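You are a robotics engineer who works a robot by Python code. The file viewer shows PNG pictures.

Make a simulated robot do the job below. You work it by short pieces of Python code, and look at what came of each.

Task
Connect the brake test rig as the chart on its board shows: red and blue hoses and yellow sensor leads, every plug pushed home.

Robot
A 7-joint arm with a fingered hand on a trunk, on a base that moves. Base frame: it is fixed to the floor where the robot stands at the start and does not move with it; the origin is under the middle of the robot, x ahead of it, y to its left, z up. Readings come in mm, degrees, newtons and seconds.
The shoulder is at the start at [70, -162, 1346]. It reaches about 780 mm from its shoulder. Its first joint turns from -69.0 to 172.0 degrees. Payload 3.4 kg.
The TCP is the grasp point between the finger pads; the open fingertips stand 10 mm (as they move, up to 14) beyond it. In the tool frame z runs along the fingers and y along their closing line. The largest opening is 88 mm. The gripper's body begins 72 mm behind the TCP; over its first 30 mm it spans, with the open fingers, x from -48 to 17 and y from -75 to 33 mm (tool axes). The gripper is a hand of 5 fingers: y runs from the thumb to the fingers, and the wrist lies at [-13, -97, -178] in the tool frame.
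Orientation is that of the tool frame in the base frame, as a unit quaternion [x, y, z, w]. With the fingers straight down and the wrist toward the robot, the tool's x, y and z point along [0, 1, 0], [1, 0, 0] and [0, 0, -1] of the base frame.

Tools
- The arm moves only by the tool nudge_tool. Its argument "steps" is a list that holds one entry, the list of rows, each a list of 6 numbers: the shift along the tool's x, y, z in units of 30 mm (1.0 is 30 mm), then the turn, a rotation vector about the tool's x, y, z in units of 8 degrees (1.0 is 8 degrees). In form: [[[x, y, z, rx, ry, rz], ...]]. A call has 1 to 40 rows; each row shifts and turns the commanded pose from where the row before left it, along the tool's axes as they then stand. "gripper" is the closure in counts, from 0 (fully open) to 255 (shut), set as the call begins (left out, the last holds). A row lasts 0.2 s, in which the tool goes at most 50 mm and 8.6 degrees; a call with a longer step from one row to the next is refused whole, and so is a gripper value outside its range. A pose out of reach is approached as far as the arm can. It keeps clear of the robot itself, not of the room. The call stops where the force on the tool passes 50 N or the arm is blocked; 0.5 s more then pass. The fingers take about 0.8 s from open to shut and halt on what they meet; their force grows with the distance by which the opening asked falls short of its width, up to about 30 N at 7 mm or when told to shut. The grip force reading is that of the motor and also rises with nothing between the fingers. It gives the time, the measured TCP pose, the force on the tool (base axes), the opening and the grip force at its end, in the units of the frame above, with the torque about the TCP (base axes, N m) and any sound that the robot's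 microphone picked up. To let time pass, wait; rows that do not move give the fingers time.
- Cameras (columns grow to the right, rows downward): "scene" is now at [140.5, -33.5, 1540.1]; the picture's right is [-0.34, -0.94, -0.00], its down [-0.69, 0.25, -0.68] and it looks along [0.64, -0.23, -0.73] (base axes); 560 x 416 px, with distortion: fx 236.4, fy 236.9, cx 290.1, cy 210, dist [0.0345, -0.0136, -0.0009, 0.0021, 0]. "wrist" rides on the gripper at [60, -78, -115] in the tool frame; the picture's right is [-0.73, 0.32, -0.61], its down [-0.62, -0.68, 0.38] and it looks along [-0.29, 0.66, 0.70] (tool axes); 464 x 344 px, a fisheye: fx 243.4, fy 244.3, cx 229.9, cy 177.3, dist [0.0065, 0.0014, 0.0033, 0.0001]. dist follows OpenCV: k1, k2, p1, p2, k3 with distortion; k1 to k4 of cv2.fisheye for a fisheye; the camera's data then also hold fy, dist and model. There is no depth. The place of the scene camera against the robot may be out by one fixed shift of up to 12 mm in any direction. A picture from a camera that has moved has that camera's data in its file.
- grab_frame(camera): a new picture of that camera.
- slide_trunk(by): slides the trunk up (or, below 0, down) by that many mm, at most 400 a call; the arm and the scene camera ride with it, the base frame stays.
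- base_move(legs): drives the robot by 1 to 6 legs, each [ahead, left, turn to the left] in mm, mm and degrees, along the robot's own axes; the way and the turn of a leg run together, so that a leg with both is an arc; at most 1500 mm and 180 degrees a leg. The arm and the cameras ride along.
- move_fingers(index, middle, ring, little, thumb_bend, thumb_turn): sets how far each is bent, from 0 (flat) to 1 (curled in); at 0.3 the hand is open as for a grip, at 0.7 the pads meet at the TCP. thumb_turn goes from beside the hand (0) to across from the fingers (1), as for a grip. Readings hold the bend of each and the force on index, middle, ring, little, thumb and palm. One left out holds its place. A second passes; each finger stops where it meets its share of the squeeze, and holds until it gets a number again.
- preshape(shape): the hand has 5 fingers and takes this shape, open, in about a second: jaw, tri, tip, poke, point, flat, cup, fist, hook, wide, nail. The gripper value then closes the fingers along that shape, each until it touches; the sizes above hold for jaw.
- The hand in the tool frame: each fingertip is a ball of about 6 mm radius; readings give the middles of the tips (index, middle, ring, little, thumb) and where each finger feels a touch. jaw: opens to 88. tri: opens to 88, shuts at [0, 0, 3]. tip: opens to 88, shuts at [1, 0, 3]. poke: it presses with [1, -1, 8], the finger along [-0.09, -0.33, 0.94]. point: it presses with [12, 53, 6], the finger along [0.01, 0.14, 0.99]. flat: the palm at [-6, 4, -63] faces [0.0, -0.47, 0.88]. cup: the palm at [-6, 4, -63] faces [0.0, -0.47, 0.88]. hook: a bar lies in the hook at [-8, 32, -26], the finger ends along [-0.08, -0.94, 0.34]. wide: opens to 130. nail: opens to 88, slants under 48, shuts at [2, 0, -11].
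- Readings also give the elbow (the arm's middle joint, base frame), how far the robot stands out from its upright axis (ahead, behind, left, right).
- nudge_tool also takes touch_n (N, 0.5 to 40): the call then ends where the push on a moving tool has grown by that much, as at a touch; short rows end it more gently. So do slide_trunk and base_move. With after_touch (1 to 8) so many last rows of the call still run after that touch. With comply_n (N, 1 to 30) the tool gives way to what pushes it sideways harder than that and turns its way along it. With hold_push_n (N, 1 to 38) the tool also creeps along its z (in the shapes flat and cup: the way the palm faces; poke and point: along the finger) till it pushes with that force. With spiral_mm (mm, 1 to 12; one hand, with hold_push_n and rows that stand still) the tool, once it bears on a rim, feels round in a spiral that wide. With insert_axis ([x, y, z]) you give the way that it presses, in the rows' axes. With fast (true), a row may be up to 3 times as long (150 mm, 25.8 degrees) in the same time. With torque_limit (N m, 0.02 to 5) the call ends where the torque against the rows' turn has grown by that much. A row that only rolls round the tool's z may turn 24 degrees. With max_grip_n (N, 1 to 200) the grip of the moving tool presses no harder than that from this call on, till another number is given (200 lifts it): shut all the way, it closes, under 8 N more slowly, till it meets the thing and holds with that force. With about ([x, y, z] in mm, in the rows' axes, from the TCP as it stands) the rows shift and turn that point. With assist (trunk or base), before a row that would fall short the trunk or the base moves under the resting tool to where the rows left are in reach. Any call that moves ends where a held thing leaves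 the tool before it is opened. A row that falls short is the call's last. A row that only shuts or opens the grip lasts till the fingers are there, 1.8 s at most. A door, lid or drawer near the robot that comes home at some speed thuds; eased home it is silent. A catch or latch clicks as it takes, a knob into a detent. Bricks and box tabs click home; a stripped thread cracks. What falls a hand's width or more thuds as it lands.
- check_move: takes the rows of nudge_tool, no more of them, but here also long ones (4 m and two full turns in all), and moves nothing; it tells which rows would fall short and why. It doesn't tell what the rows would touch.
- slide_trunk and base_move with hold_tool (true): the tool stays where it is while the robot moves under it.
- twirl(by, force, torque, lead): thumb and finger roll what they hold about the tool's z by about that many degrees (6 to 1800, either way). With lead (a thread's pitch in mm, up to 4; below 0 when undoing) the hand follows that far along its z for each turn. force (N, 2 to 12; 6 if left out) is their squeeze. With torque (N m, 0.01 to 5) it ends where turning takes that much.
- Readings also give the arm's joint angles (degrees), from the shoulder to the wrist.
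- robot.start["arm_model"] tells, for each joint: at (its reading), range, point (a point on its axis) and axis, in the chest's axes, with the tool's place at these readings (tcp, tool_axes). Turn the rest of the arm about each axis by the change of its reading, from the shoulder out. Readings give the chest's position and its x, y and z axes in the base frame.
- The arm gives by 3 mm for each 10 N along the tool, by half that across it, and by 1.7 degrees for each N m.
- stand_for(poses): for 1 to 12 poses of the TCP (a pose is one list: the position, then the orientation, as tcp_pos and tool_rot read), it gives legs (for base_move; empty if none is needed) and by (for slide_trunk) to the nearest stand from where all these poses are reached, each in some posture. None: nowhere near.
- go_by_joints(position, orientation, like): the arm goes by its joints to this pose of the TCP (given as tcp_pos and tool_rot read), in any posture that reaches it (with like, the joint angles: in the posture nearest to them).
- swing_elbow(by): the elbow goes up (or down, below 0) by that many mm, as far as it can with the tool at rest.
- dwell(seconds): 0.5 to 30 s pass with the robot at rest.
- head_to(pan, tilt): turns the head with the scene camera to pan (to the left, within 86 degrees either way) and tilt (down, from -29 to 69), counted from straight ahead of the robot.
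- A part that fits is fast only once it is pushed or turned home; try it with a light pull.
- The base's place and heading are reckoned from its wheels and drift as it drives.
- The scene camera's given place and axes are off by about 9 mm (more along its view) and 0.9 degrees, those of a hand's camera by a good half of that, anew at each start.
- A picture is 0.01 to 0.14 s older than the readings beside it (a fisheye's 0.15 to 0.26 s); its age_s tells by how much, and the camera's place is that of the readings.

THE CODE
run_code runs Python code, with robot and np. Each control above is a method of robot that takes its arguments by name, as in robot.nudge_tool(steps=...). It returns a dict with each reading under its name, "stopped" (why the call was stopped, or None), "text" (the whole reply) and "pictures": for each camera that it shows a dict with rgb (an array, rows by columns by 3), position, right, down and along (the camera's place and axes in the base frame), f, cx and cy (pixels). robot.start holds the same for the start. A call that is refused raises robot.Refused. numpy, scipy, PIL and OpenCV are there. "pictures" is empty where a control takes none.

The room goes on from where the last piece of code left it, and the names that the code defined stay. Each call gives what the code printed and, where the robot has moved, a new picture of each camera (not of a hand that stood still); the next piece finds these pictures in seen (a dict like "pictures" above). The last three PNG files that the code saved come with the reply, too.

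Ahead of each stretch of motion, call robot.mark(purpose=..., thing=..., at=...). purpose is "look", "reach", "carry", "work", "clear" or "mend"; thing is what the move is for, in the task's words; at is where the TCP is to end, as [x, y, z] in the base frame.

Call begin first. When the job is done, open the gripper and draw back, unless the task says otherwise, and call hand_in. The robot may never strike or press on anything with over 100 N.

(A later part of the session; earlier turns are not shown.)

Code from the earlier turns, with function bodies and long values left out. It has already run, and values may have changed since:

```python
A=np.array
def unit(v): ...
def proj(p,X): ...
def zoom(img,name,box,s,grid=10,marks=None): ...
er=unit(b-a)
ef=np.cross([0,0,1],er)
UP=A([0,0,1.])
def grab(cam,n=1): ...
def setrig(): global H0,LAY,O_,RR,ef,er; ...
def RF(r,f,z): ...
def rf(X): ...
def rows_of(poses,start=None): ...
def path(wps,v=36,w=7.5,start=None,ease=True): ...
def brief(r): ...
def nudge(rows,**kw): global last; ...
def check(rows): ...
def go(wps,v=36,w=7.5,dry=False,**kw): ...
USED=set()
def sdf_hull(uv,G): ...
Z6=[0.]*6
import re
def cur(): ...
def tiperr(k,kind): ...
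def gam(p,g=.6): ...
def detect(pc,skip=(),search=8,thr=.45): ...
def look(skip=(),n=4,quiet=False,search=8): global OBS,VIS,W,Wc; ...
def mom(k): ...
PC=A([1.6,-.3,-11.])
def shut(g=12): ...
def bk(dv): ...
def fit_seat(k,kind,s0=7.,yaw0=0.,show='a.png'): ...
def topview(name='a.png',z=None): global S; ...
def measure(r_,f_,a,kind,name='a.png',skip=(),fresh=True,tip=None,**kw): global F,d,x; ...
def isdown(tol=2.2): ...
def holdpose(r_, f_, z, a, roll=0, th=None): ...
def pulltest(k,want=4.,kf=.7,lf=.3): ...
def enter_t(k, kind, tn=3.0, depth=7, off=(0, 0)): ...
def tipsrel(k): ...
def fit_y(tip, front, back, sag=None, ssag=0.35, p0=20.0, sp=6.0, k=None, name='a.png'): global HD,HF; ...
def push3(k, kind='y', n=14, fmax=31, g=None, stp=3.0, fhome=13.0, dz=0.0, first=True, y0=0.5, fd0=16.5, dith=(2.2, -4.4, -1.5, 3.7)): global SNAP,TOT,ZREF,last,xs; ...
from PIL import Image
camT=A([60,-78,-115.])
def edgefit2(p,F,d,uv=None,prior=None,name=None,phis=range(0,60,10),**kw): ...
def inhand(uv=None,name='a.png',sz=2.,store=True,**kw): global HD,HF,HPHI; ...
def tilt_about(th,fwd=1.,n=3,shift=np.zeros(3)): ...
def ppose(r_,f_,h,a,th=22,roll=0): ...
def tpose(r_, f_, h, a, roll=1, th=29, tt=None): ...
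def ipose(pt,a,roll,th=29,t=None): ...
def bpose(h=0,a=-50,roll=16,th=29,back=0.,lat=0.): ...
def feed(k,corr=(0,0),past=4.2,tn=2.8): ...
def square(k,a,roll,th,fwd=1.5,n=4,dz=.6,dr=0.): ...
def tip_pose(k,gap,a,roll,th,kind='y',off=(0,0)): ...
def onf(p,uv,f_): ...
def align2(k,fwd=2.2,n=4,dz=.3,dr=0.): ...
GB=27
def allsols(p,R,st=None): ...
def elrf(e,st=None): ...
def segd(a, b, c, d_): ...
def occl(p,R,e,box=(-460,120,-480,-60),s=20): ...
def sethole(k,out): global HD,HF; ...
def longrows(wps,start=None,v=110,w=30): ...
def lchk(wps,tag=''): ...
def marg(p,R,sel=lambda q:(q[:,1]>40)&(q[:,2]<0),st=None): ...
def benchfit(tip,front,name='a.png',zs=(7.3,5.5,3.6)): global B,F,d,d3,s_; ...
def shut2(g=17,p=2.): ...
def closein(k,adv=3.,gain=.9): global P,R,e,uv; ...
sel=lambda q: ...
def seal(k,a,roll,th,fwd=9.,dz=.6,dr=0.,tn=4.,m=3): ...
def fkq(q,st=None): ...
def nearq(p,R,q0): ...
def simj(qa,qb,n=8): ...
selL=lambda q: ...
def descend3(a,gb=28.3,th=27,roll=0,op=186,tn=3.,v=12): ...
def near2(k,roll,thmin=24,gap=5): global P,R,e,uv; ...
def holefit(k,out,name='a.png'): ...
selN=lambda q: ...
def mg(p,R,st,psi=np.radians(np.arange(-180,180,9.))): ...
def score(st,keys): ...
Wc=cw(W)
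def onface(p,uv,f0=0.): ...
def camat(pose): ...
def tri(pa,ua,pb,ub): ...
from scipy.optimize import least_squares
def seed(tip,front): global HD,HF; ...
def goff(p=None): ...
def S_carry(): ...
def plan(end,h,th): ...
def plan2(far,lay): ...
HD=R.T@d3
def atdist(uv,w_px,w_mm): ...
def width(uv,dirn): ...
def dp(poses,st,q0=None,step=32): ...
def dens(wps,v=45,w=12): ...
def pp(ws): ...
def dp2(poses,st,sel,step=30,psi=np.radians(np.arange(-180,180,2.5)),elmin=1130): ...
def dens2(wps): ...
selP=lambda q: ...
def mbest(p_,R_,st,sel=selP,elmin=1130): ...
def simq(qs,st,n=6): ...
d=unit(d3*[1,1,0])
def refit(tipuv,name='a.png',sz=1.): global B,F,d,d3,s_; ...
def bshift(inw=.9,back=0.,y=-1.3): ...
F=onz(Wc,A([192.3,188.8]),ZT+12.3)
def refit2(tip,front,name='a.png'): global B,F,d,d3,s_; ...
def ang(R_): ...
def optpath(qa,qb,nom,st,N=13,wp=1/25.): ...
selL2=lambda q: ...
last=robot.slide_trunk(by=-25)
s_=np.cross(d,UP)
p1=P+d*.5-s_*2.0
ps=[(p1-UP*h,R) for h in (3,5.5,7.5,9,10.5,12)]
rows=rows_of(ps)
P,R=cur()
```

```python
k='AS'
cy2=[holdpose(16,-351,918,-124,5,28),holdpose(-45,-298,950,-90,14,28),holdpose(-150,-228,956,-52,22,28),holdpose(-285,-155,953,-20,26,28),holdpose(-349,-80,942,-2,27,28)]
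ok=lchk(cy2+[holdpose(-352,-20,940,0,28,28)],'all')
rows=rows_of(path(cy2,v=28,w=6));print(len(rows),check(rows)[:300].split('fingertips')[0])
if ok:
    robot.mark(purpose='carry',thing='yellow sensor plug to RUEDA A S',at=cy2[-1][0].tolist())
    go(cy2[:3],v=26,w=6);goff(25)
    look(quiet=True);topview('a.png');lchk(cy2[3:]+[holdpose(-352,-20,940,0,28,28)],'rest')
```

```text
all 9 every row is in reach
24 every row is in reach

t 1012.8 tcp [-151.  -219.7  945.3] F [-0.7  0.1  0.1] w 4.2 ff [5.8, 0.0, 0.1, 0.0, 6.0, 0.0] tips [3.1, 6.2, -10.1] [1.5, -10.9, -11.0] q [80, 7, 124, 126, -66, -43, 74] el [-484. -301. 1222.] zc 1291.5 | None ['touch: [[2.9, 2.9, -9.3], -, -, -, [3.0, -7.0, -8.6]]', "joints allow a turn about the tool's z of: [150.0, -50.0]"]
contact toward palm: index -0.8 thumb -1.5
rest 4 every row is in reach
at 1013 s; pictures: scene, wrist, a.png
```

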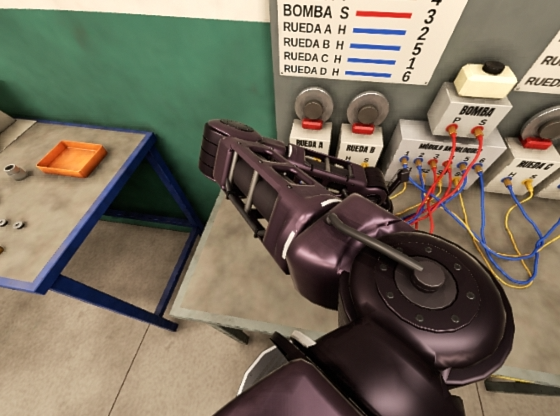

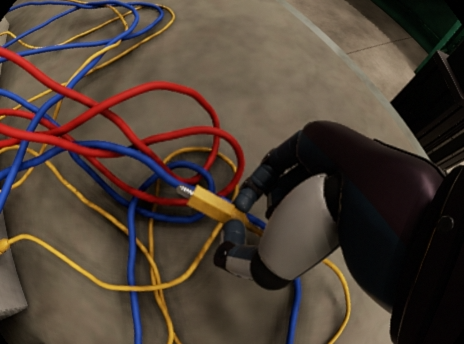

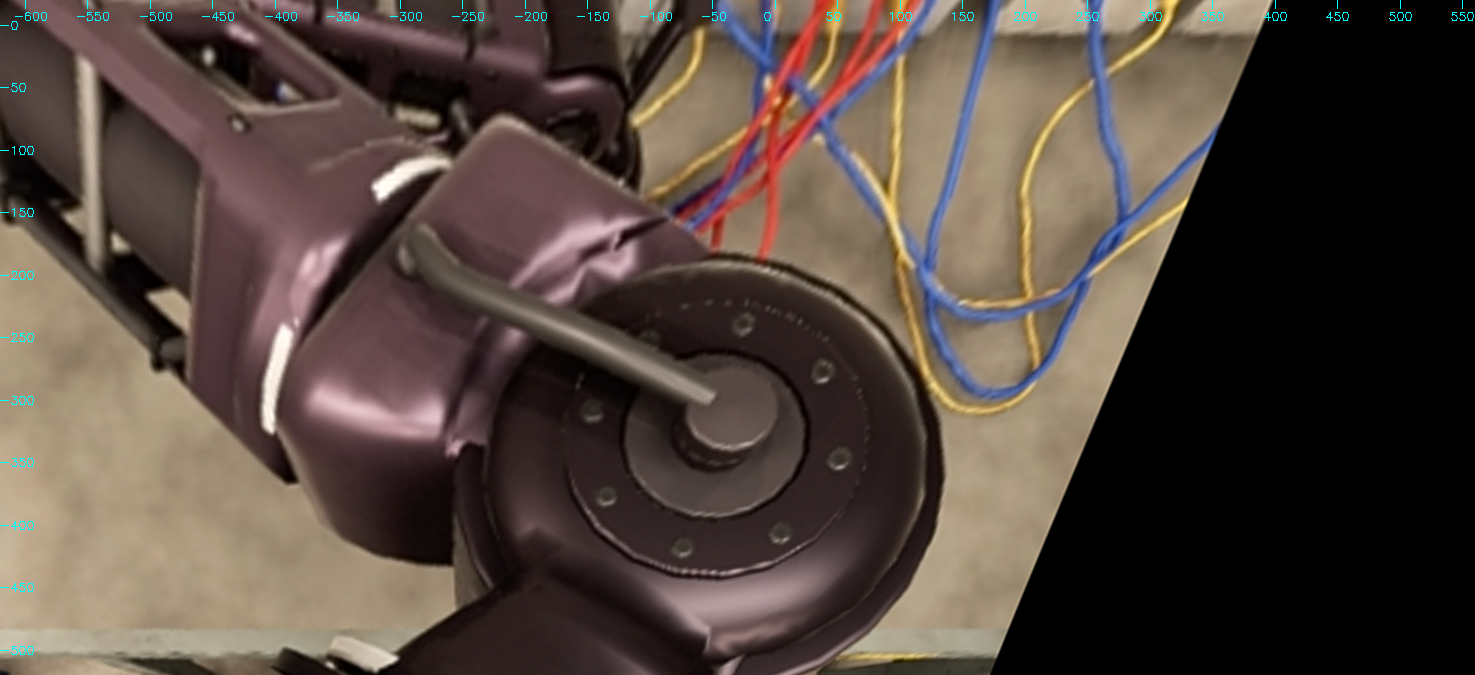

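```python
go(cy2[3:],v=22,w=5.5);goff(22);print(re.search(r'touch: .*',last['text']).group(0),last['grasp_force'])
look(search=10);zoom(gam(Wc,.8)['rgb'],'a.png',(110,140,270,260),6,marks=[proj(Wc,RF(*LAY[k]))]);
```

```text
t 1015.9 tcp [-352.3  -75.4  932.1] F [ 0.2 -0.  -0.1] w 3.8 ff [5.7, 0.0, 0.0, 0.1, 5.9, 0.0] tips [3.1, 6.2, -10.1] [1.5, -10.9, -11.0] q [90, 2, 129, 102, -64, -28, 44] el [-512. -321. 1274.] zc 1292.8 | None ['touch: [[3.1, 2.6, -9.0], -, -, -, [4.2, -7.1, -8.8]]', "joints allow a turn about the tool's z of: [140.0, -60.0]"]
contact toward palm: index -1.0 thumb -1.0
touch: [[3.1, 2.6, -9.0], -, -, -, [4.2, -7.1, -8.8]] 7.3
vis [-353.2  -75.   932.9] cam [-366.   -76.4 1081.9] {'AS': [0.0, -0.0]} []
at 1016 s; pictures: scene, wrist, a.png
```

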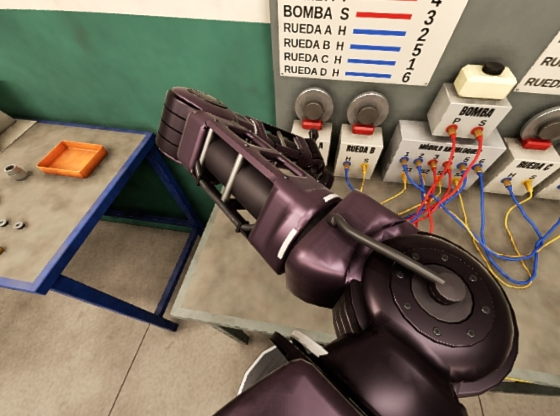

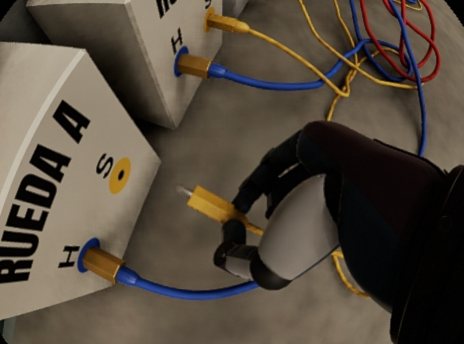

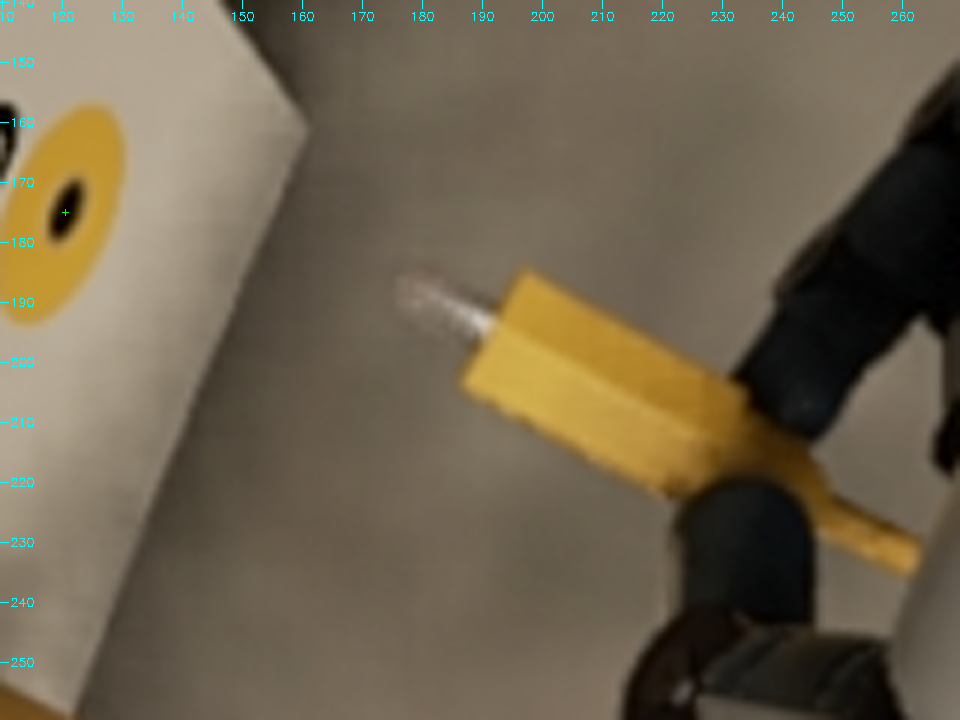

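```python
P,R=cur();HF=A([27.,-2,0.]);
fit_y(A([179.6,188.6]),A([192.,194.2]),A([229.6,213.6]),0.,k=k);e=tiperr(k,'y')
print('hole',onface(Wc,(120.6,174.6),0)-LAY[k])
zoom(gam(Wc,.7)['rgb'],'b.png',(168,175,248,235),13);
for th_ in (24,26):
    w_=tip_pose(k,10,0,27,th_);print(rf(w_[0]),'cam',rf(w_[0]+w_[1]@camT),(RR.T@w_[1]@HD).round(2),lchk([w_,holdpose(-352,-20,940,0,28,28)]))
```

```text
in hand F [29.5 -3.7 -2.5] pitch 16.6(+-1.4) yaw -2.8(+-1.1) pinch [  2.3  -2.3 -10.6] back 28.4 tip [38.6 -4.1  0.2] res [ 1.2 -0.2 -0.5  0.6 -0.7 -0.7 -0.3 -0.7 -0.6 -0.6 -0. ]
tip-socket [4.69, -41.12, 10.58] yaw -5.0 pitch 11.7
hole [ 0.2  0.  -0.2]
 2 every row is in reach
[-355.5  -45.4  924.7] cam [-366.2  -37.3 1075.4] [0.  1.  0.1] True
 2 every row is in reach
[-356.1  -44.8  923.6] cam [-366.7  -41.3 1074.5] [0.  1.  0.2] True
at 1016 s; pictures: scene, wrist, a.png, b.png
```

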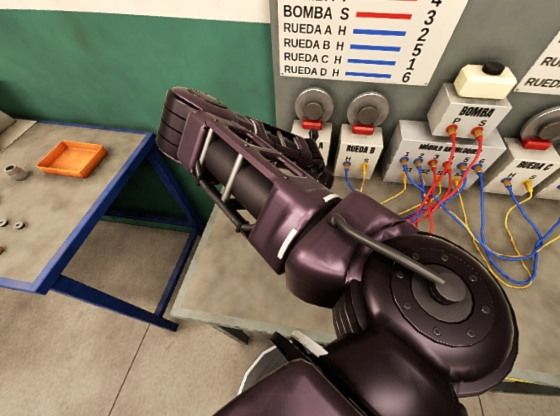

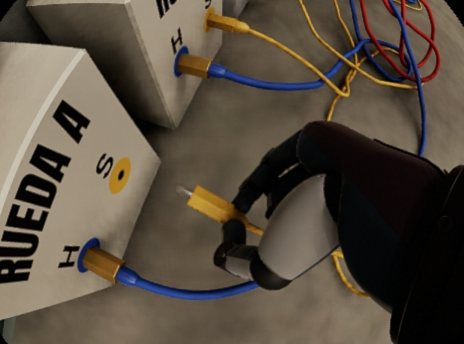

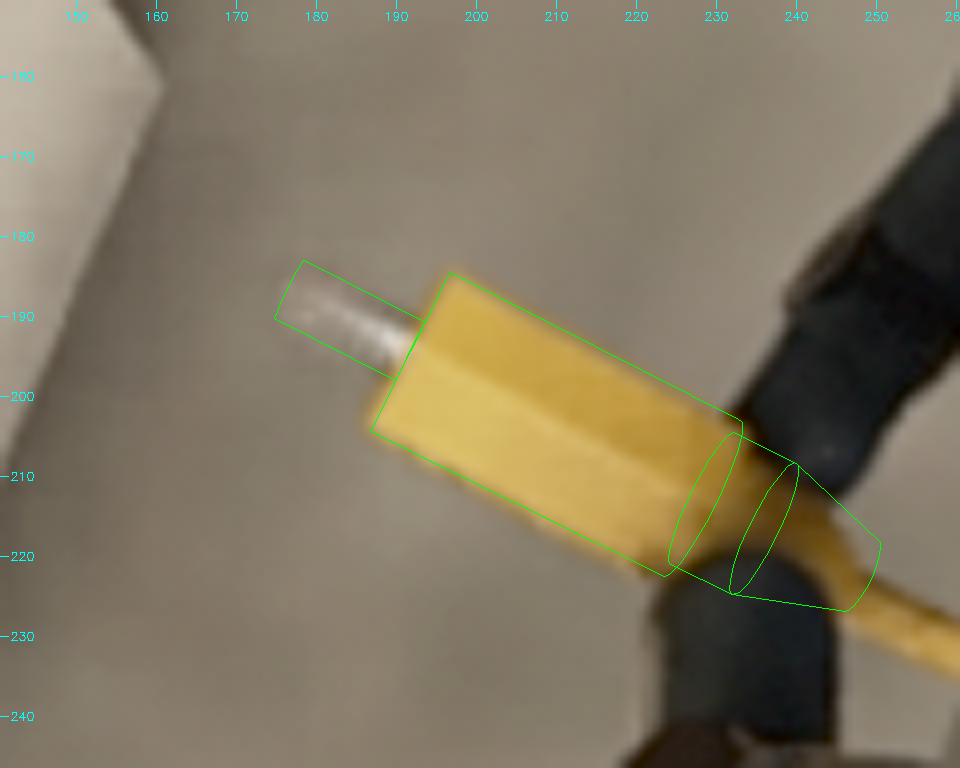

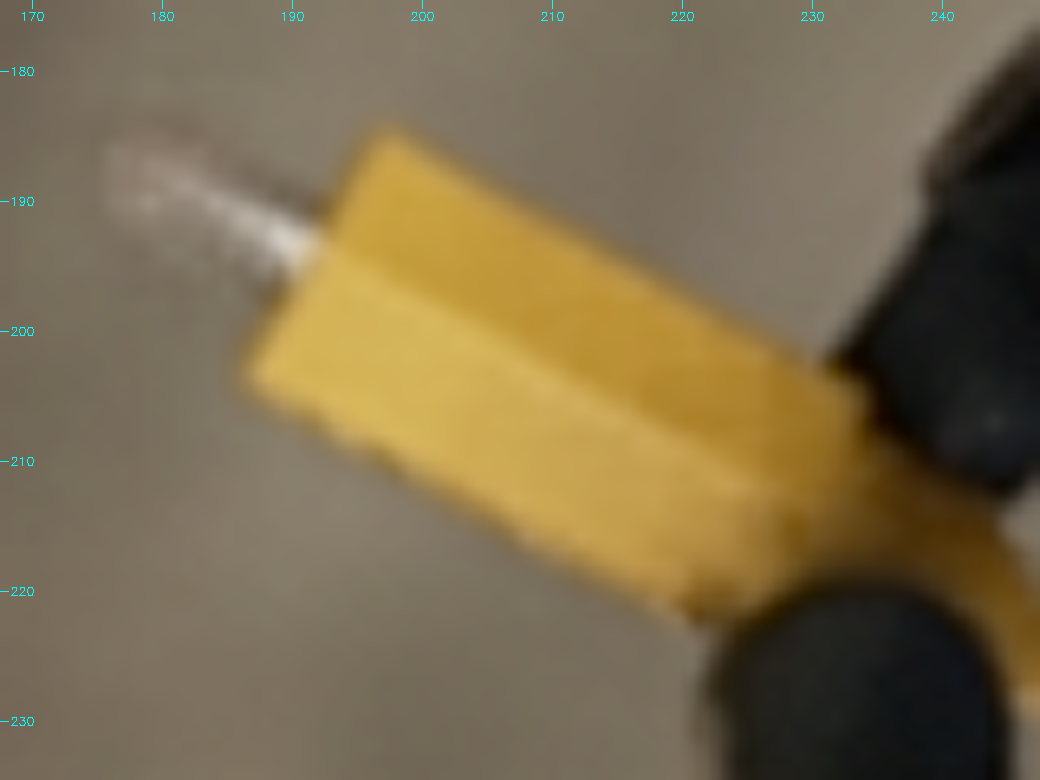

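```python
w_=tip_pose(k,8,0,27,23);w0=tip_pose(k,18,0,27,24)
go([w0,w_],v=9,w=3);goff(17)
look(n=6);P,R=cur();e=tiperr(k,'y')
zoom(gam(Wc,.7)['rgb'],'b.png',(140,160,240,235),10,marks=[proj(Wc,RF(*LAY[k])),proj(Wc,P+R@(HF+HD*7.3)),proj(Wc,P+R@HF),proj(Wc,P+R@(HF-HD*23.6))]);
```

```text
t 1017.3 tcp [-354.1  -45.   923.9] F [ 0.5 -0.1  0.3] w 3.8 ff [5.8, 0.0, 0.0, 0.0, 5.8, 0.0] tips [3.1, 6.2, -10.1] [1.5, -10.9, -11.0] q [90, 9, 129, 91, -81, -29, 52] el [-485. -295. 1276.] zc 1292.8 | None ['touch: [[3.4, 3.0, -8.8], -, -, -, [4.1, -6.9, -7.8]]', "joints allow a turn about the tool's z of: [110.0, -320.0]"]
contact toward palm: index -1.2 thumb -2.3
vis [-354.8  -43.8  924. ] cam [-367.6  -34.1 1072.7] {'AS': [0.0, -0.0]} []
tip-socket [0.25, -8.19, -1.21] yaw -0.2 pitch 7.0
at 1017 s; pictures: scene, wrist, b.png
```

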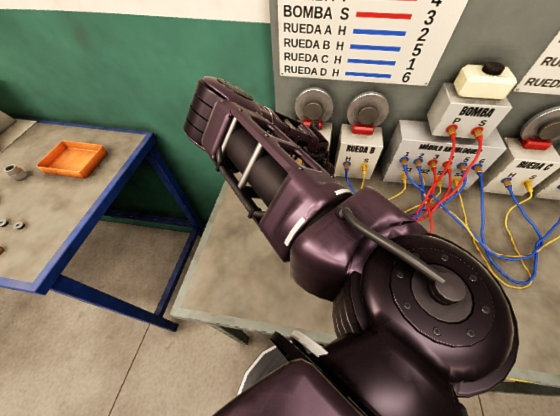

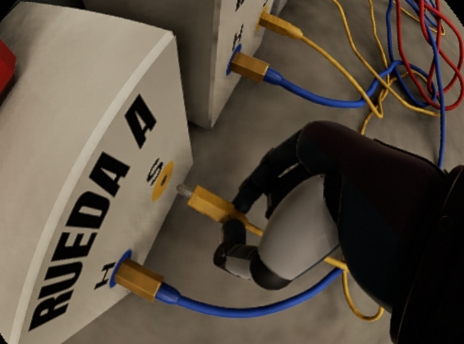

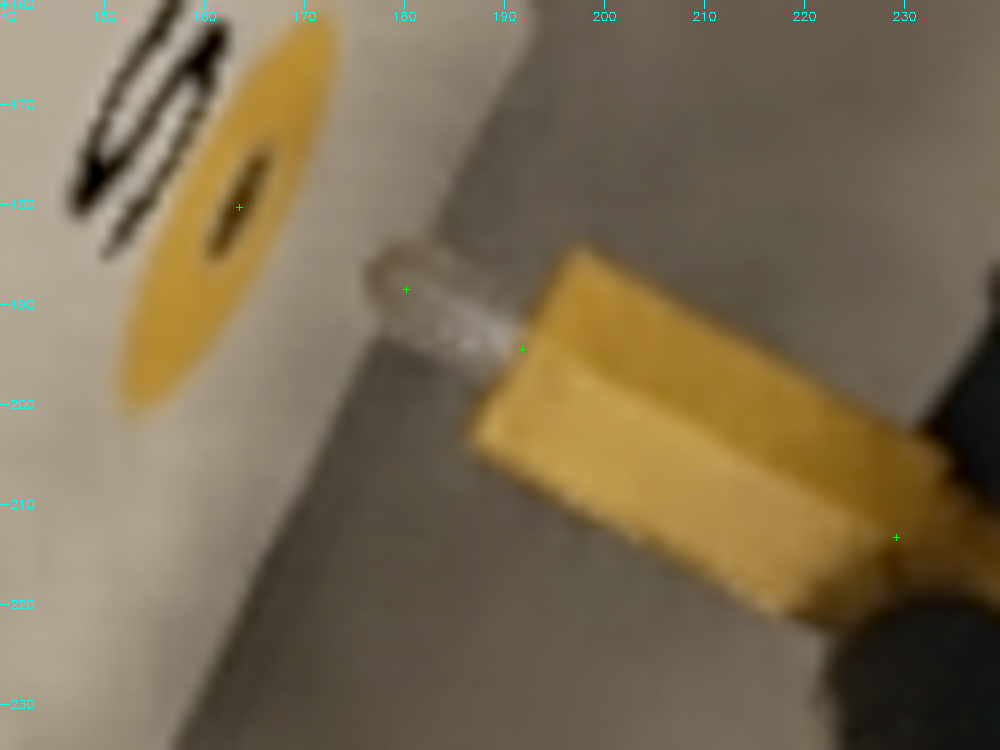

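```python
enter_t(k,'y',tn=3.2,depth=3.5,off=(.2,0));goff(17)
look(n=6);P,R=cur();tiperr(k,'y');mom(k);tipsrel(k)
xs=fit_seat(k,'y',6,0)
zoom(gam(Wc,.7)['rgb'],'b.png',(150,160,250,235),10,marks=[proj(Wc,RF(*LAY[k])),proj(Wc,P+R@(HF+HD*7.3)),proj(Wc,P+R@HF)]);
```

```text
tip-socket [0.25, -8.19, -1.21] yaw -0.2 pitch 7.0
t 1019.4 tcp [-355.3  -36.   926.1] F [-0.8 -1.2  1.3] w 3.1 ff [9.7, 0.0, 0.0, 0.0, 11.5, 0.0] tips [3.9, 6.6, -9.8] [3.4, -9.8, -12.2] q [90, 10, 128, 89, -84, -30, 56] el [-483. -290. 1272.] zc 1292.8 | stopped in row 7: the force on the tool changed by as much as was asked; the commanded pose now lies on the row's line, as far along as the tool got ['touch: [[4.1, 2.4, -8.5], -, -, -, [4.1, -7.2, -8.0]]', "joints allow a turn about the tool's z of: [110.0, -310.0]", "stopped in row 7: the force on the tool changed by as much as was asked; the commanded pose now lies on the row's line, as far along as the tool got"]
contact toward palm: index -1.2 thumb -3.8
vis [-354.9  -35.8  925.7] cam [-367.6  -25.7 1074.4] {} []
tip-socket [0.28, -0.14, 0.43] yaw -0.3 pitch 6.9
F [-0.8 -1.2  1.3] M about hole [-108.4   19.7   13.7]
index [  7.9 -36.   -8.3] thumb [ -5.8 -37.4   1. ] mid [  1.1 -36.7  -3.6]
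seat: out 7.2 yaw 1.0 pitch 10.9 (kin yaw 1.8) lat -0.3 grip back 30.9 rms 0.10
at 1020 s; pictures: scene, wrist, a.png, b.png
```

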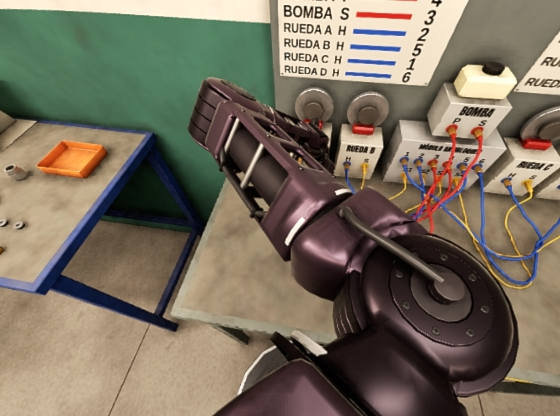

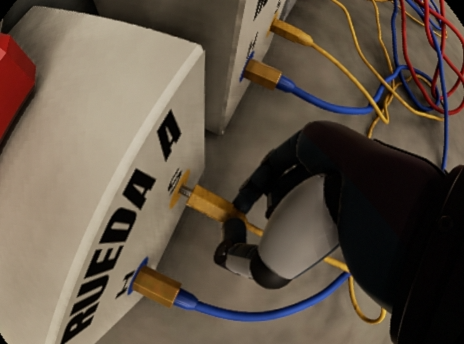

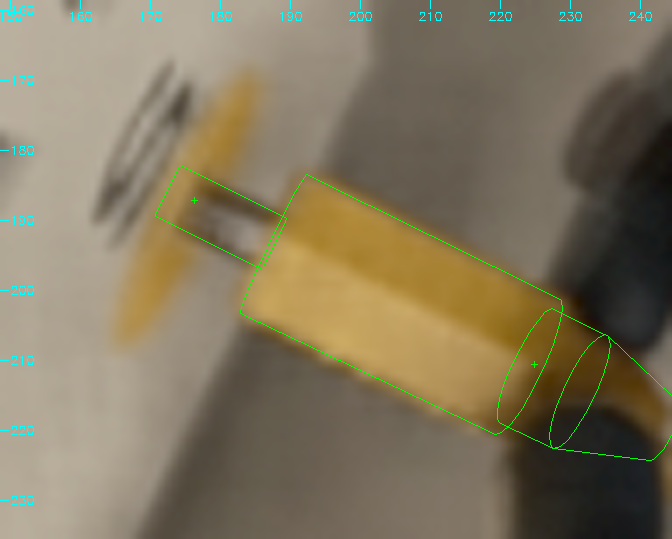

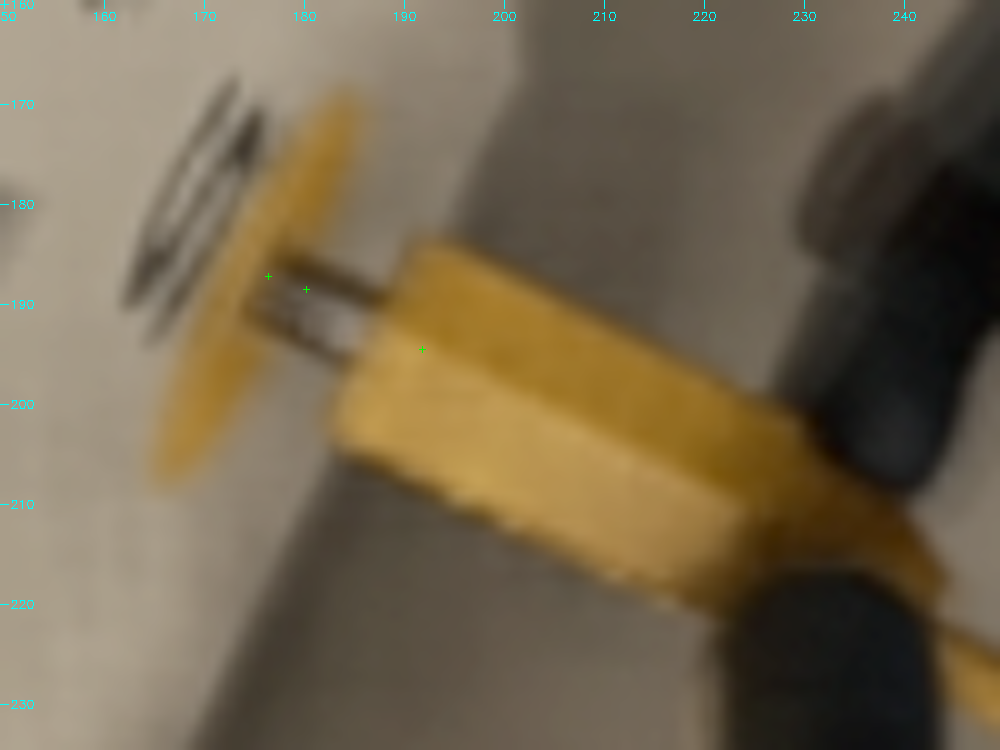

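```python
rr=robot.grab_frame(camera='wrist');print(rr['text'][:1200])
W2=grab('wrist',3)
zoom(gam(W2,.7)['rgb'],'b.png',(150,140,290,245),7);
```

```text
taken
at 1020 s; pictures: b.png
```

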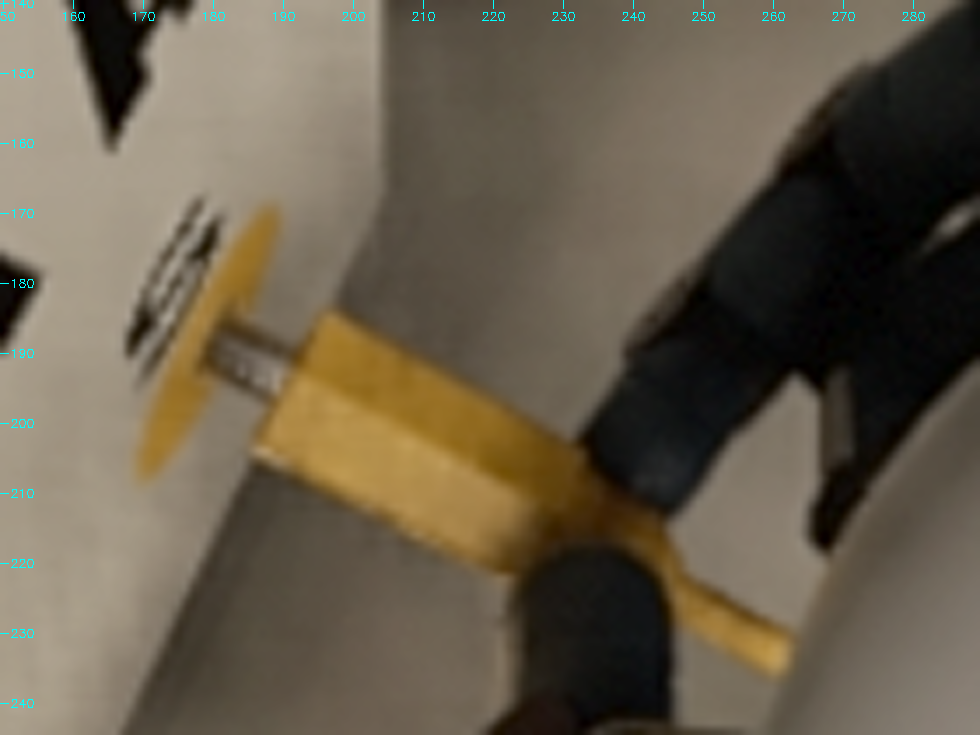

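```python
last=robot.dwell(seconds=.5);brief(last);goff(17);print(last['grasp_force'])
look(n=5);P,R=cur();tiperr(k,'y');mom(k);tipsrel(k)
xs=fit_seat(k,'y',7,0)
```

```text
t 1020.1 tcp [-353.8  -35.1  925.4] F [-0.2 -1.2 -0.5] w 3.1 ff [11.7, 0.0, 0.0, 0.0, 12.8, 0.1] tips [2.9, 6.0, -10.1] [2.2, -11.1, -12.1] q [90, 10, 128, 89, -84, -30, 56] el [-483. -290. 1272.] zc 1292.8 | None ['mean force: [-2.96, 1.27, -0.7]', 'touch: [[3.7, 3.2, -7.9], -, -, -, [3.9, -7.5, -7.9]]']
contact toward palm: index -1.9 thumb -3.5
10.5
vis [-354.2  -35.2  925.5] cam [-366.9  -25.3 1074.2] {} []
tip-socket [0.96, 0.39, 0.27] yaw -0.3 pitch 7.0
F [-0.1 -2.2 -0.6] M about hole [25.2 15.3 10. ]
index [  8.  -36.5  -8.3] thumb [ -6.5 -37.9   0.9] mid [  0.8 -37.2  -3.7]
seat: out 8.7 yaw -1.6 pitch 10.0 (kin yaw 2.9) lat 1.4 grip back 28.8 rms 0.11
at 1020 s; pictures: scene, wrist, a.png
```

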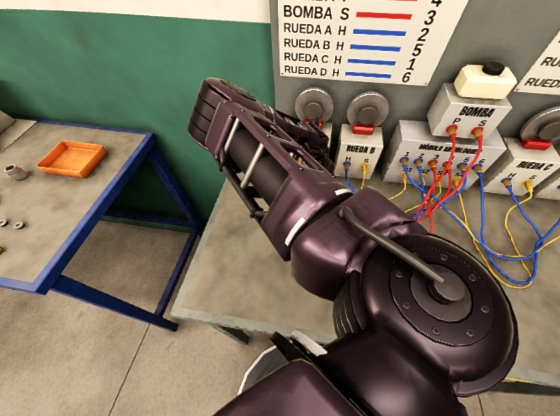

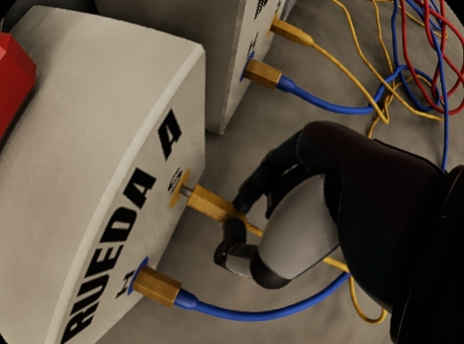

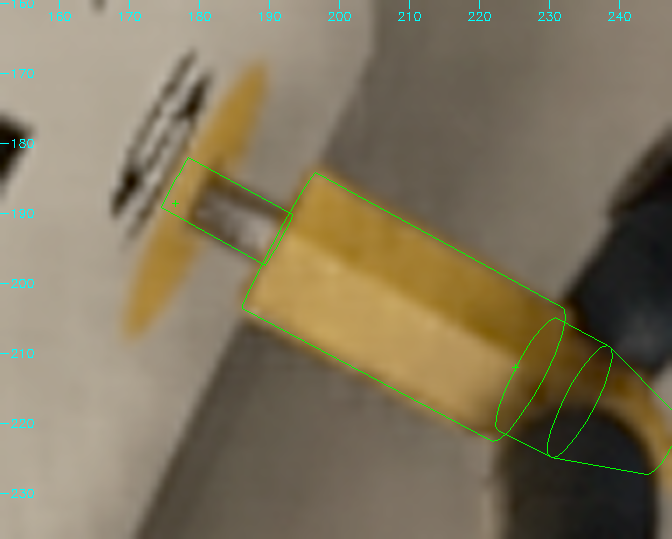

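```python
def ringends(p,k):
    X=RF(*LAY[k]);uv=proj(p,X);H,W_=p['rgb'].shape[:2];x0,y0=(uv-30).astype(int);yy,xx=np.mgrid[y0:y0+60,x0:x0+60];G=np.c_[xx.ravel(),yy.ravel()].astype(float)
    I=p['rgb'][y0:y0+60,x0:x0+60].astype(float);Y=((I[...,0]-I[...,2])/(I[...,0]+I[...,2]+20)).ravel()
    ring_=proj(p,[X+er*12*np.cos(t)+UP*12*np.sin(t) for t in np.linspace(0,2*np.pi,40,endpoint=False)])
    ax=unit(proj(p,X-ef*10)-uv);n=A([-ax[1],ax[0]]);sel=(sdf_hull(ring_,G)<5.5)&(np.abs((G-uv)@n)>14.5)
    def res(v):
        M=np.c_[np.ones(sel.sum()),1/(1+np.exp(sdf_hull(ring_+v,G[sel])/.45))];return M@np.linalg.lstsq(M,Y[sel],rcond=None)[0]-Y[sel]
    o=min((least_squares(res,v0) for v0 in ((0.1,0.1),(2,1),(-2,-1))),key=lambda o:o.cost);return uv+o.x,np.std(o.fun)/np.std(Y[sel])
_detect=detect
def detect(pc,skip=(),search=8,thr=.45):
    if k=='AS' and -rf(pc['position'])[1]<33 and abs(rf(pc['position'])[0]+365)<20:
        uv,q=ringends(pc,'AS')
        if q<.55: return {'AS':uv}
    return _detect(pc,skip,search,thr)
print(ringends(Wc,'AS'))
look(n=5);P,R=cur();tiperr(k,'y');tipsrel(k);xs=fit_seat(k,'y',7,0)
```

```text
(array([179.7, 188.3]), np.float64(0.18653538432562294))
vis [-355.1  -33.7  925.5] cam [-367.6  -24.2 1074.2] {'AS': [0.0, -0.0]} []
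tip-socket [0.06, 1.86, 0.35] yaw -0.3 pitch 7.1
index [  7.2 -35.   -8.3] thumb [ -7.4 -36.5   0.9] mid [ -0.1 -35.7  -3.7]
seat: out 7.3 yaw -1.7 pitch 10.5 (kin yaw 1.6) lat 0.5 grip back 28.8 rms 0.10
at 1020 s; pictures: a.png
```

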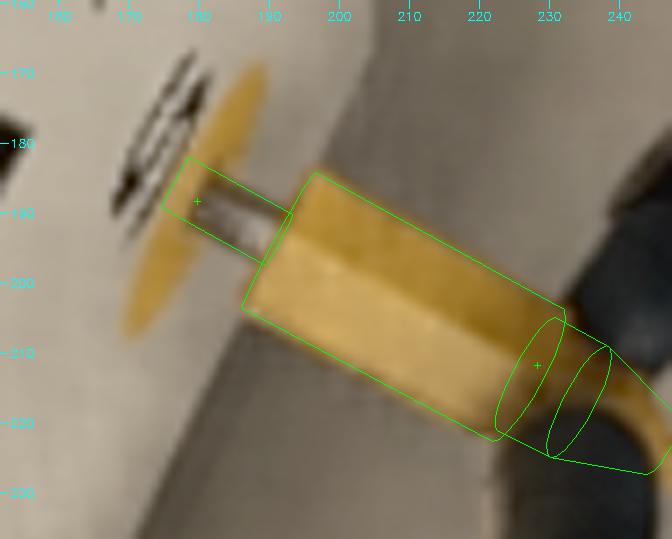

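```python
robot.mark(purpose='work',thing='yellow sensor plug into RUEDA A S',at=(cur()[0]+ef*7+UP*6).tolist())
square(k,0,27,27,fwd=2.6,dz=2.3,dr=.8);goff(27);xs=fit_seat(k,'y',xs[0],0)
```

```text
cam at seat [-364.7  -25.  1082.7] every row is in reach

t 1021.4 tcp [-353.5  -32.5  931.2] F [-1.2 -4.  -2.6] w 2.8 ff [17.2, 0.0, 0.0, 0.0, 16.4, 0.0] tips [2.8, 7.2, -10.1] [1.9, -10.3, -10.6] q [90, 8, 129, 91, -80, -28, 54] el [-488. -297. 1279.] zc 1292.8 | None ['touch: [[3.2, 3.4, -6.3], -, -, -, [4.7, -5.4, -8.3]]', "joints allow a turn about the tool's z of: [120.0, -330.0]"]
index [  9.  -34.4  -2.9] thumb [ -6.6 -35.4   5. ] mid [  1.2 -34.9   1. ]
F [-1.2 -4.  -2.6] M about hole [ -7.   37.5 -31.2]
contact toward palm: index -3.2 thumb -0.8
seat: out 5.6 yaw 0.1 pitch -3.1 (kin yaw 3.0) lat 0.5 grip back 29.4 rms 0.10
at 1021 s; pictures: scene, wrist, a.png
```

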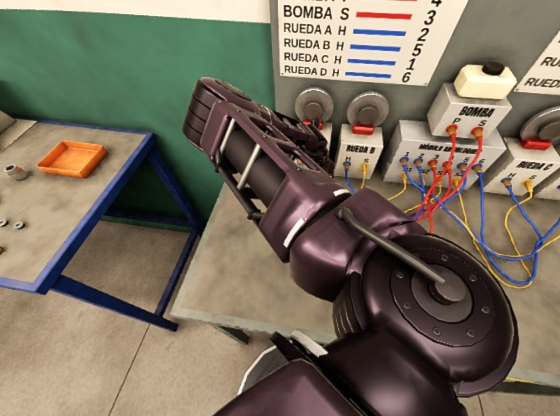

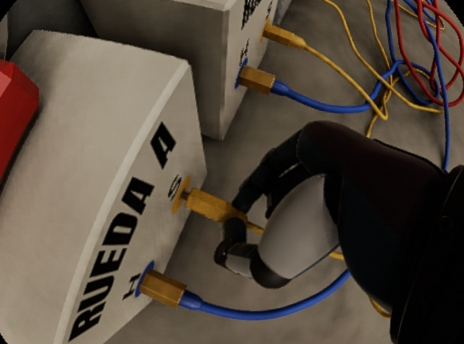

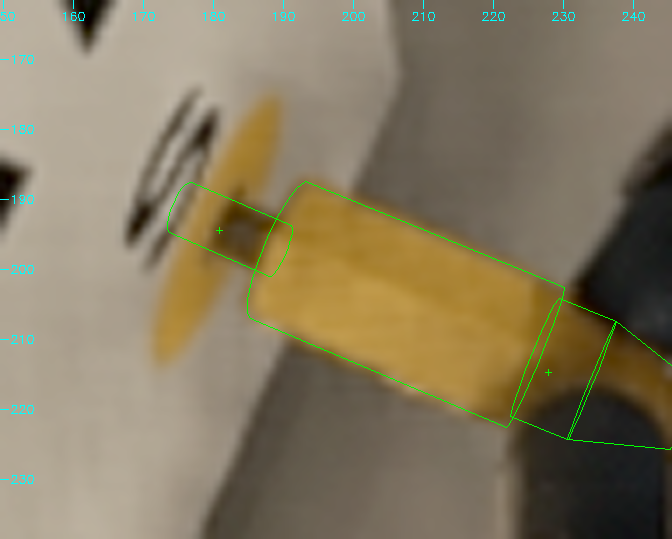

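```python
push3(k,'y',g=None,dz=.3,fmax=22,n=7);goff(27)
```

```text
F [-1.2 -4.  -2.6] M about hole [ -7.   37.5 -31.2]
t 1022.2 tcp [-353.2  -32.1  932.8] w 2.7 ff 23.2 16.9   | F [  0.5 -10.2  -2.5] M about hole [ 20.5   0.7 -22.3]
seat: out 4.9 yaw 0.3 pitch -4.6 (kin yaw 3.2) lat 0.6 grip back 29.5 rms 0.09
t 1022.9 tcp [-354.5  -28.2  932.7] w 2.7 ff 22.0 16.8  snap | F [-0.2 -8.3 -2.6] M about hole [ 24.1  11.8 -15.1]
seat: out 2.3 yaw 0.1 pitch -4.2 (kin yaw 4.0) lat 0.8 grip back 28.2 rms 0.09
t 1023.6 tcp [-354.7  -27.9  932.3] w 2.7 ff 25.3 15.9   | F [ -0.5 -13.   -4. ] M about hole [ 51.3 -41.8 -40.3]
seat: out 2.4 yaw -0.8 pitch -3.6 (kin yaw 3.6) lat 0.8 grip back 27.1 rms 0.09
t 1024.3 tcp [-354.8  -27.8  932.3] w 2.7 ff 28.8 15.6   | F [  0.3 -16.6  -4.5] M about hole [ 17.7  28.2 -17.8]
seat: out 2.3 yaw -0.6 pitch -3.6 (kin yaw 3.4) lat 0.7 grip back 27.2 rms 0.09
snap True commanded [-0.8 11.   1.1]
contact toward palm: index -2.7 thumb -3.5
at 1024 s; pictures: scene, wrist, a.png
```

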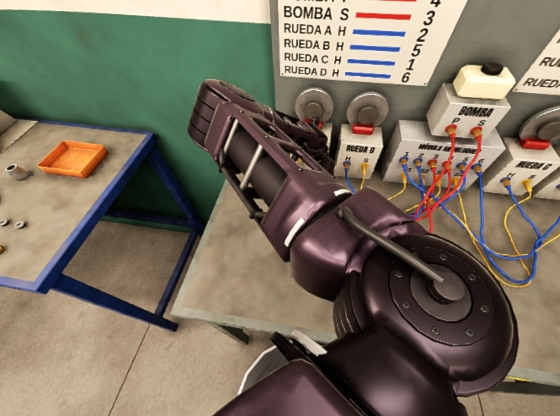

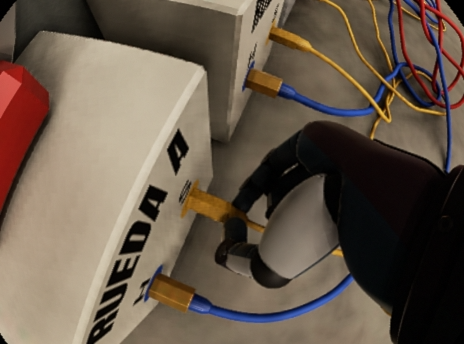

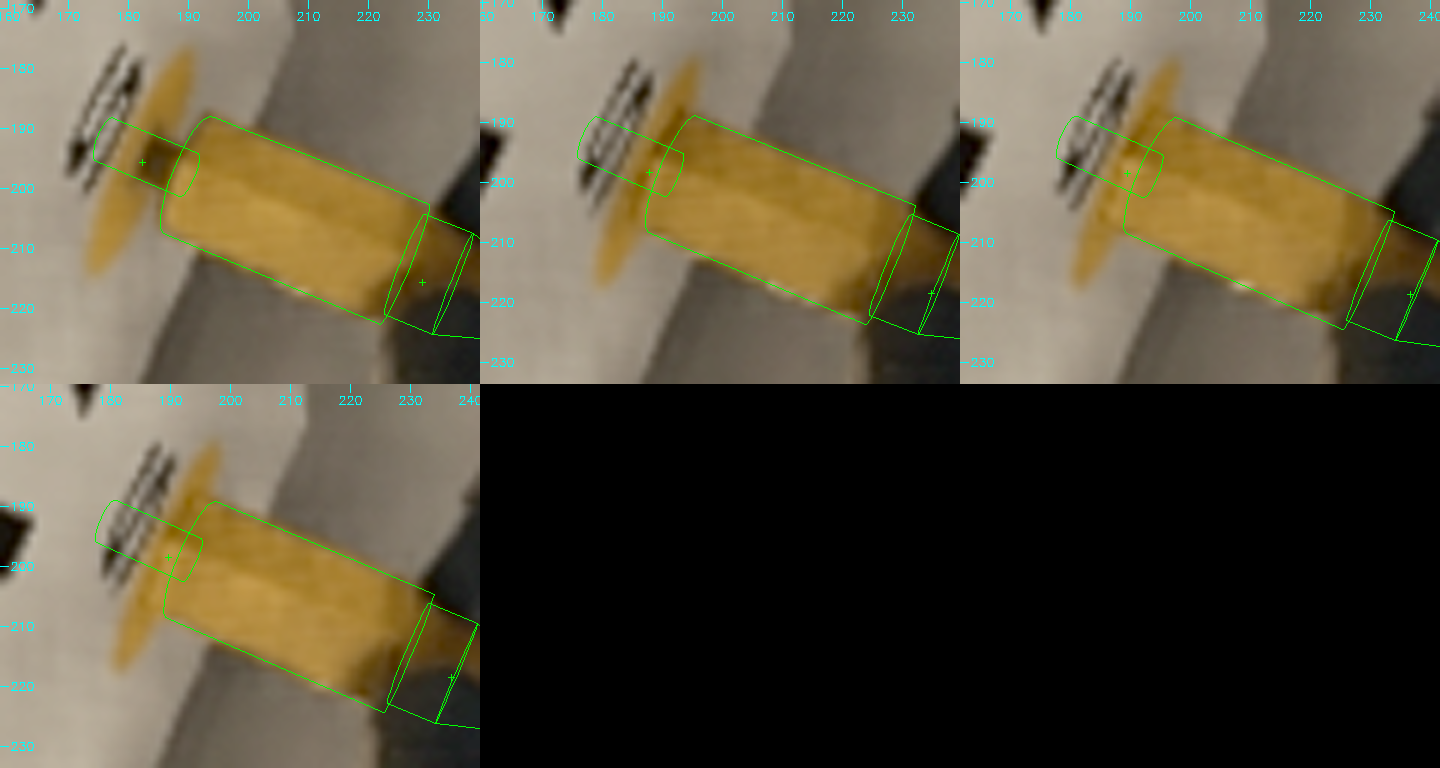

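```python
look(n=8,quiet=True);c=proj(Wc,RF(*LAY[k]));im1=zoom(gam(Wc,.9)['rgb'],None,(c[0]-20,c[1]-28,c[0]+60,c[1]+35),10,marks=[c,proj(Wc,RF(*LAY[k])-ef*23+UP*6)])
Fv=pulltest(k,4,.55)
look(n=8,quiet=True);c=proj(Wc,RF(*LAY[k]));im2=zoom(gam(Wc,.9)['rgb'],None,(c[0]-20,c[1]-28,c[0]+60,c[1]+35),10,marks=[c,proj(Wc,RF(*LAY[k])-ef*23+UP*6)])
h=min(im1.shape[0],im2.shape[0]);Image.fromarray(np.hstack([im1[:h],im2[:h]])).save('a.png');fit_seat(k,'y',1,0,None);
```

```text
F [  0.3 -16.6  -4.5] M about hole [ 14.4  30.7 -27.3]
t 1025.6 tcp [-353.6  -29.3  933. ] F [ 0.6  6.4 -0.6] w 2.0 ff [13.0, 0.1, 0.0, 0.1, 13.1, 0.0] tips [2.8, 7.2, -10.1] [2.3, -10.5, -11.0] q [90, 8, 128, 91, -80, -28, 55] el [-488. -298. 1277.] zc 1292.9 | None ['mean force: [4.06, -1.81, -1.49]', 'touch: [[3.7, 3.3, -7.0], -, -, -, [3.9, -5.7, -8.7]]', "joints allow a turn about the tool's z of: [120.0, -330.0]"]
F [ 0.4  5.4 -1. ] M about hole [-44.4  14.9  14.5]
seat: out 0.3 yaw -0.5 pitch -4.8 (kin yaw 2.4) lat 0.4 grip back 31.0 rms 0.08
at 1026 s; pictures: scene, wrist, a.png
```

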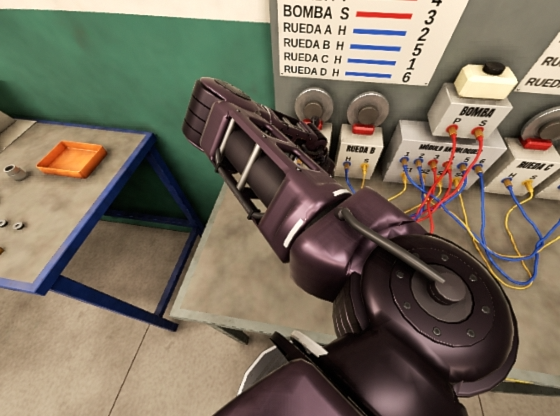

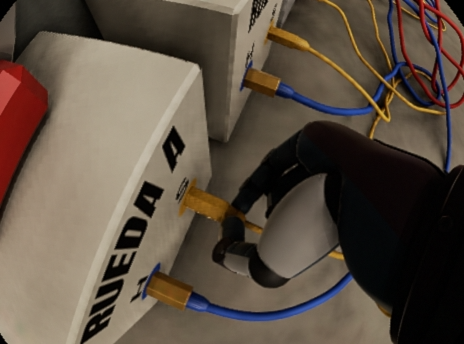

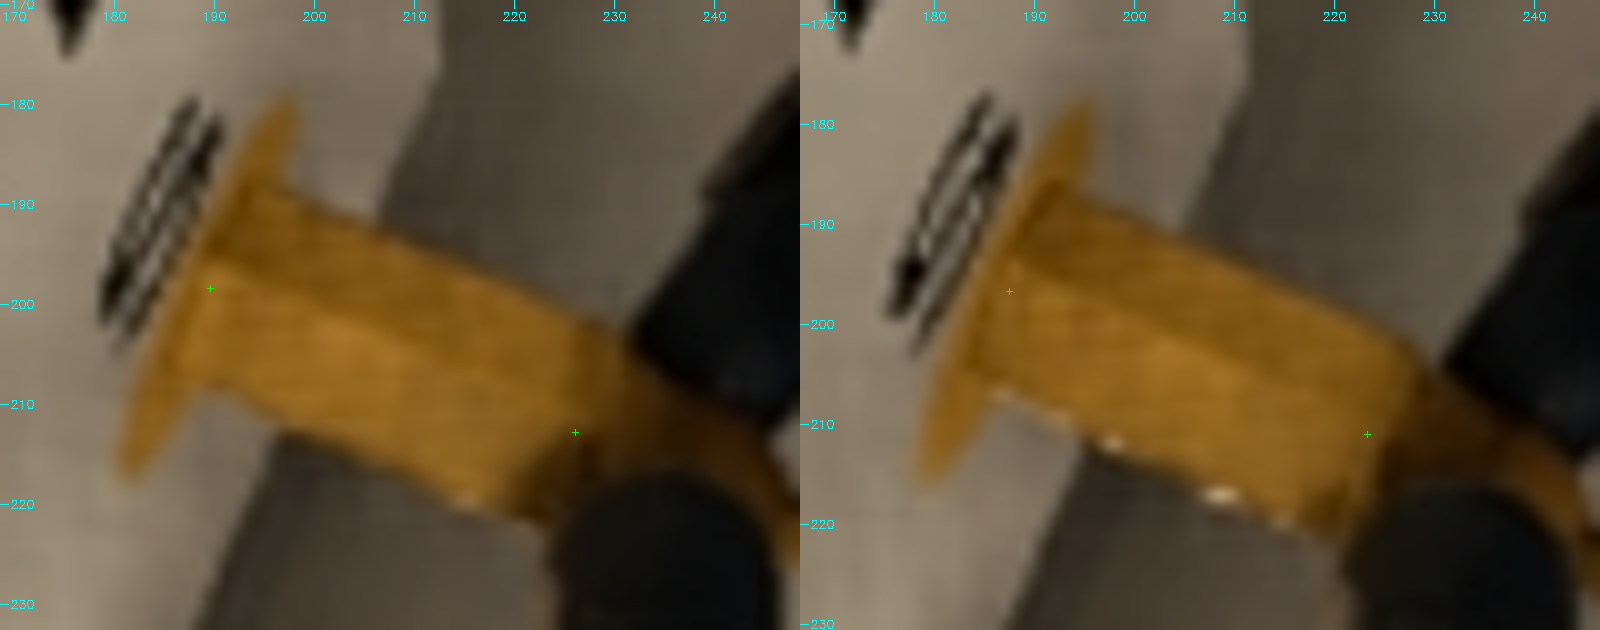

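```python
wf=holdpose(-345,-165,1030,8,24,30)
robot.mark(purpose='clear',thing='yellow sensor plug in RUEDA A S',at=wf[0].tolist())
nudge([bk(ef*Fv[1]*.45),Z6],gripper=204);USED.add(k);detect=_detect
P,R=cur();w1=(P-R[:,2]*24-ef*8,R);w2=holdpose(-345,-90,990,3,26,29)
print(lchk([w1,w2,wf]))
go([w1,w2],v=16,w=5)
W1=grab('wrist',5);Image.fromarray(gam(W1,.8)['rgb']).resize((1392,1032),Image.BICUBIC).save('a.png')
go([wf],v=24,w=5,gripper=0)
W2=grab('wrist',5);Image.fromarray(gam(W2,.8)['rgb']).resize((1392,1032),Image.BICUBIC).save('b.png')
```

```text
t 1026.5 tcp [-352.5  -29.7  933.2] F [-0.6  0.3  0.7] w 20.2 ff [0.1, 0.0, 0.0, 0.1, 0.0, 0.1] tips [2.0, 16.7, -9.7] [2.9, -16.9, -10.7] q [90, 8, 128, 90, -80, -28, 55] el [-489. -298. 1274.] zc 1293.9 | None ["joints allow a turn about the tool's z of: [120.0, -330.0]"]
 3 every row is in reach
True
t 1028.3 tcp [-350.4  -86.6  980.8] F [ 0.3 -0.3  0. ] w 18.0 ff [0.0, 0.0, 0.1, 0.0, 0.1, 0.1] tips [1.8, 15.4, -9.9] [2.3, -16.0, -12.2] q [95, -2, 124, 112, -61, -34, 33] el [-523. -339. 1304.] zc 1293.9 | None ["joints allow a turn about the tool's z of: [180.0, -360.0]"]
t 1029.7 tcp [-347.6 -161.8 1021. ] F [ 1.  -0.1 -0.2] w 78.6 ff [0.0, 0.1, 0.0, 0.0, 0.0, 0.0] tips [0.1, 45.8, 3.1] [0.2, -50.5, 1.4] q [105, -9, 129, 132, -43, -35, 7] el [-537. -376. 1359.] zc 1293.6 | None ["joints allow a turn about the tool's z of: [30.0, -40.0]"]
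at 1030 s; pictures: scene, wrist, a.png, b.png
```

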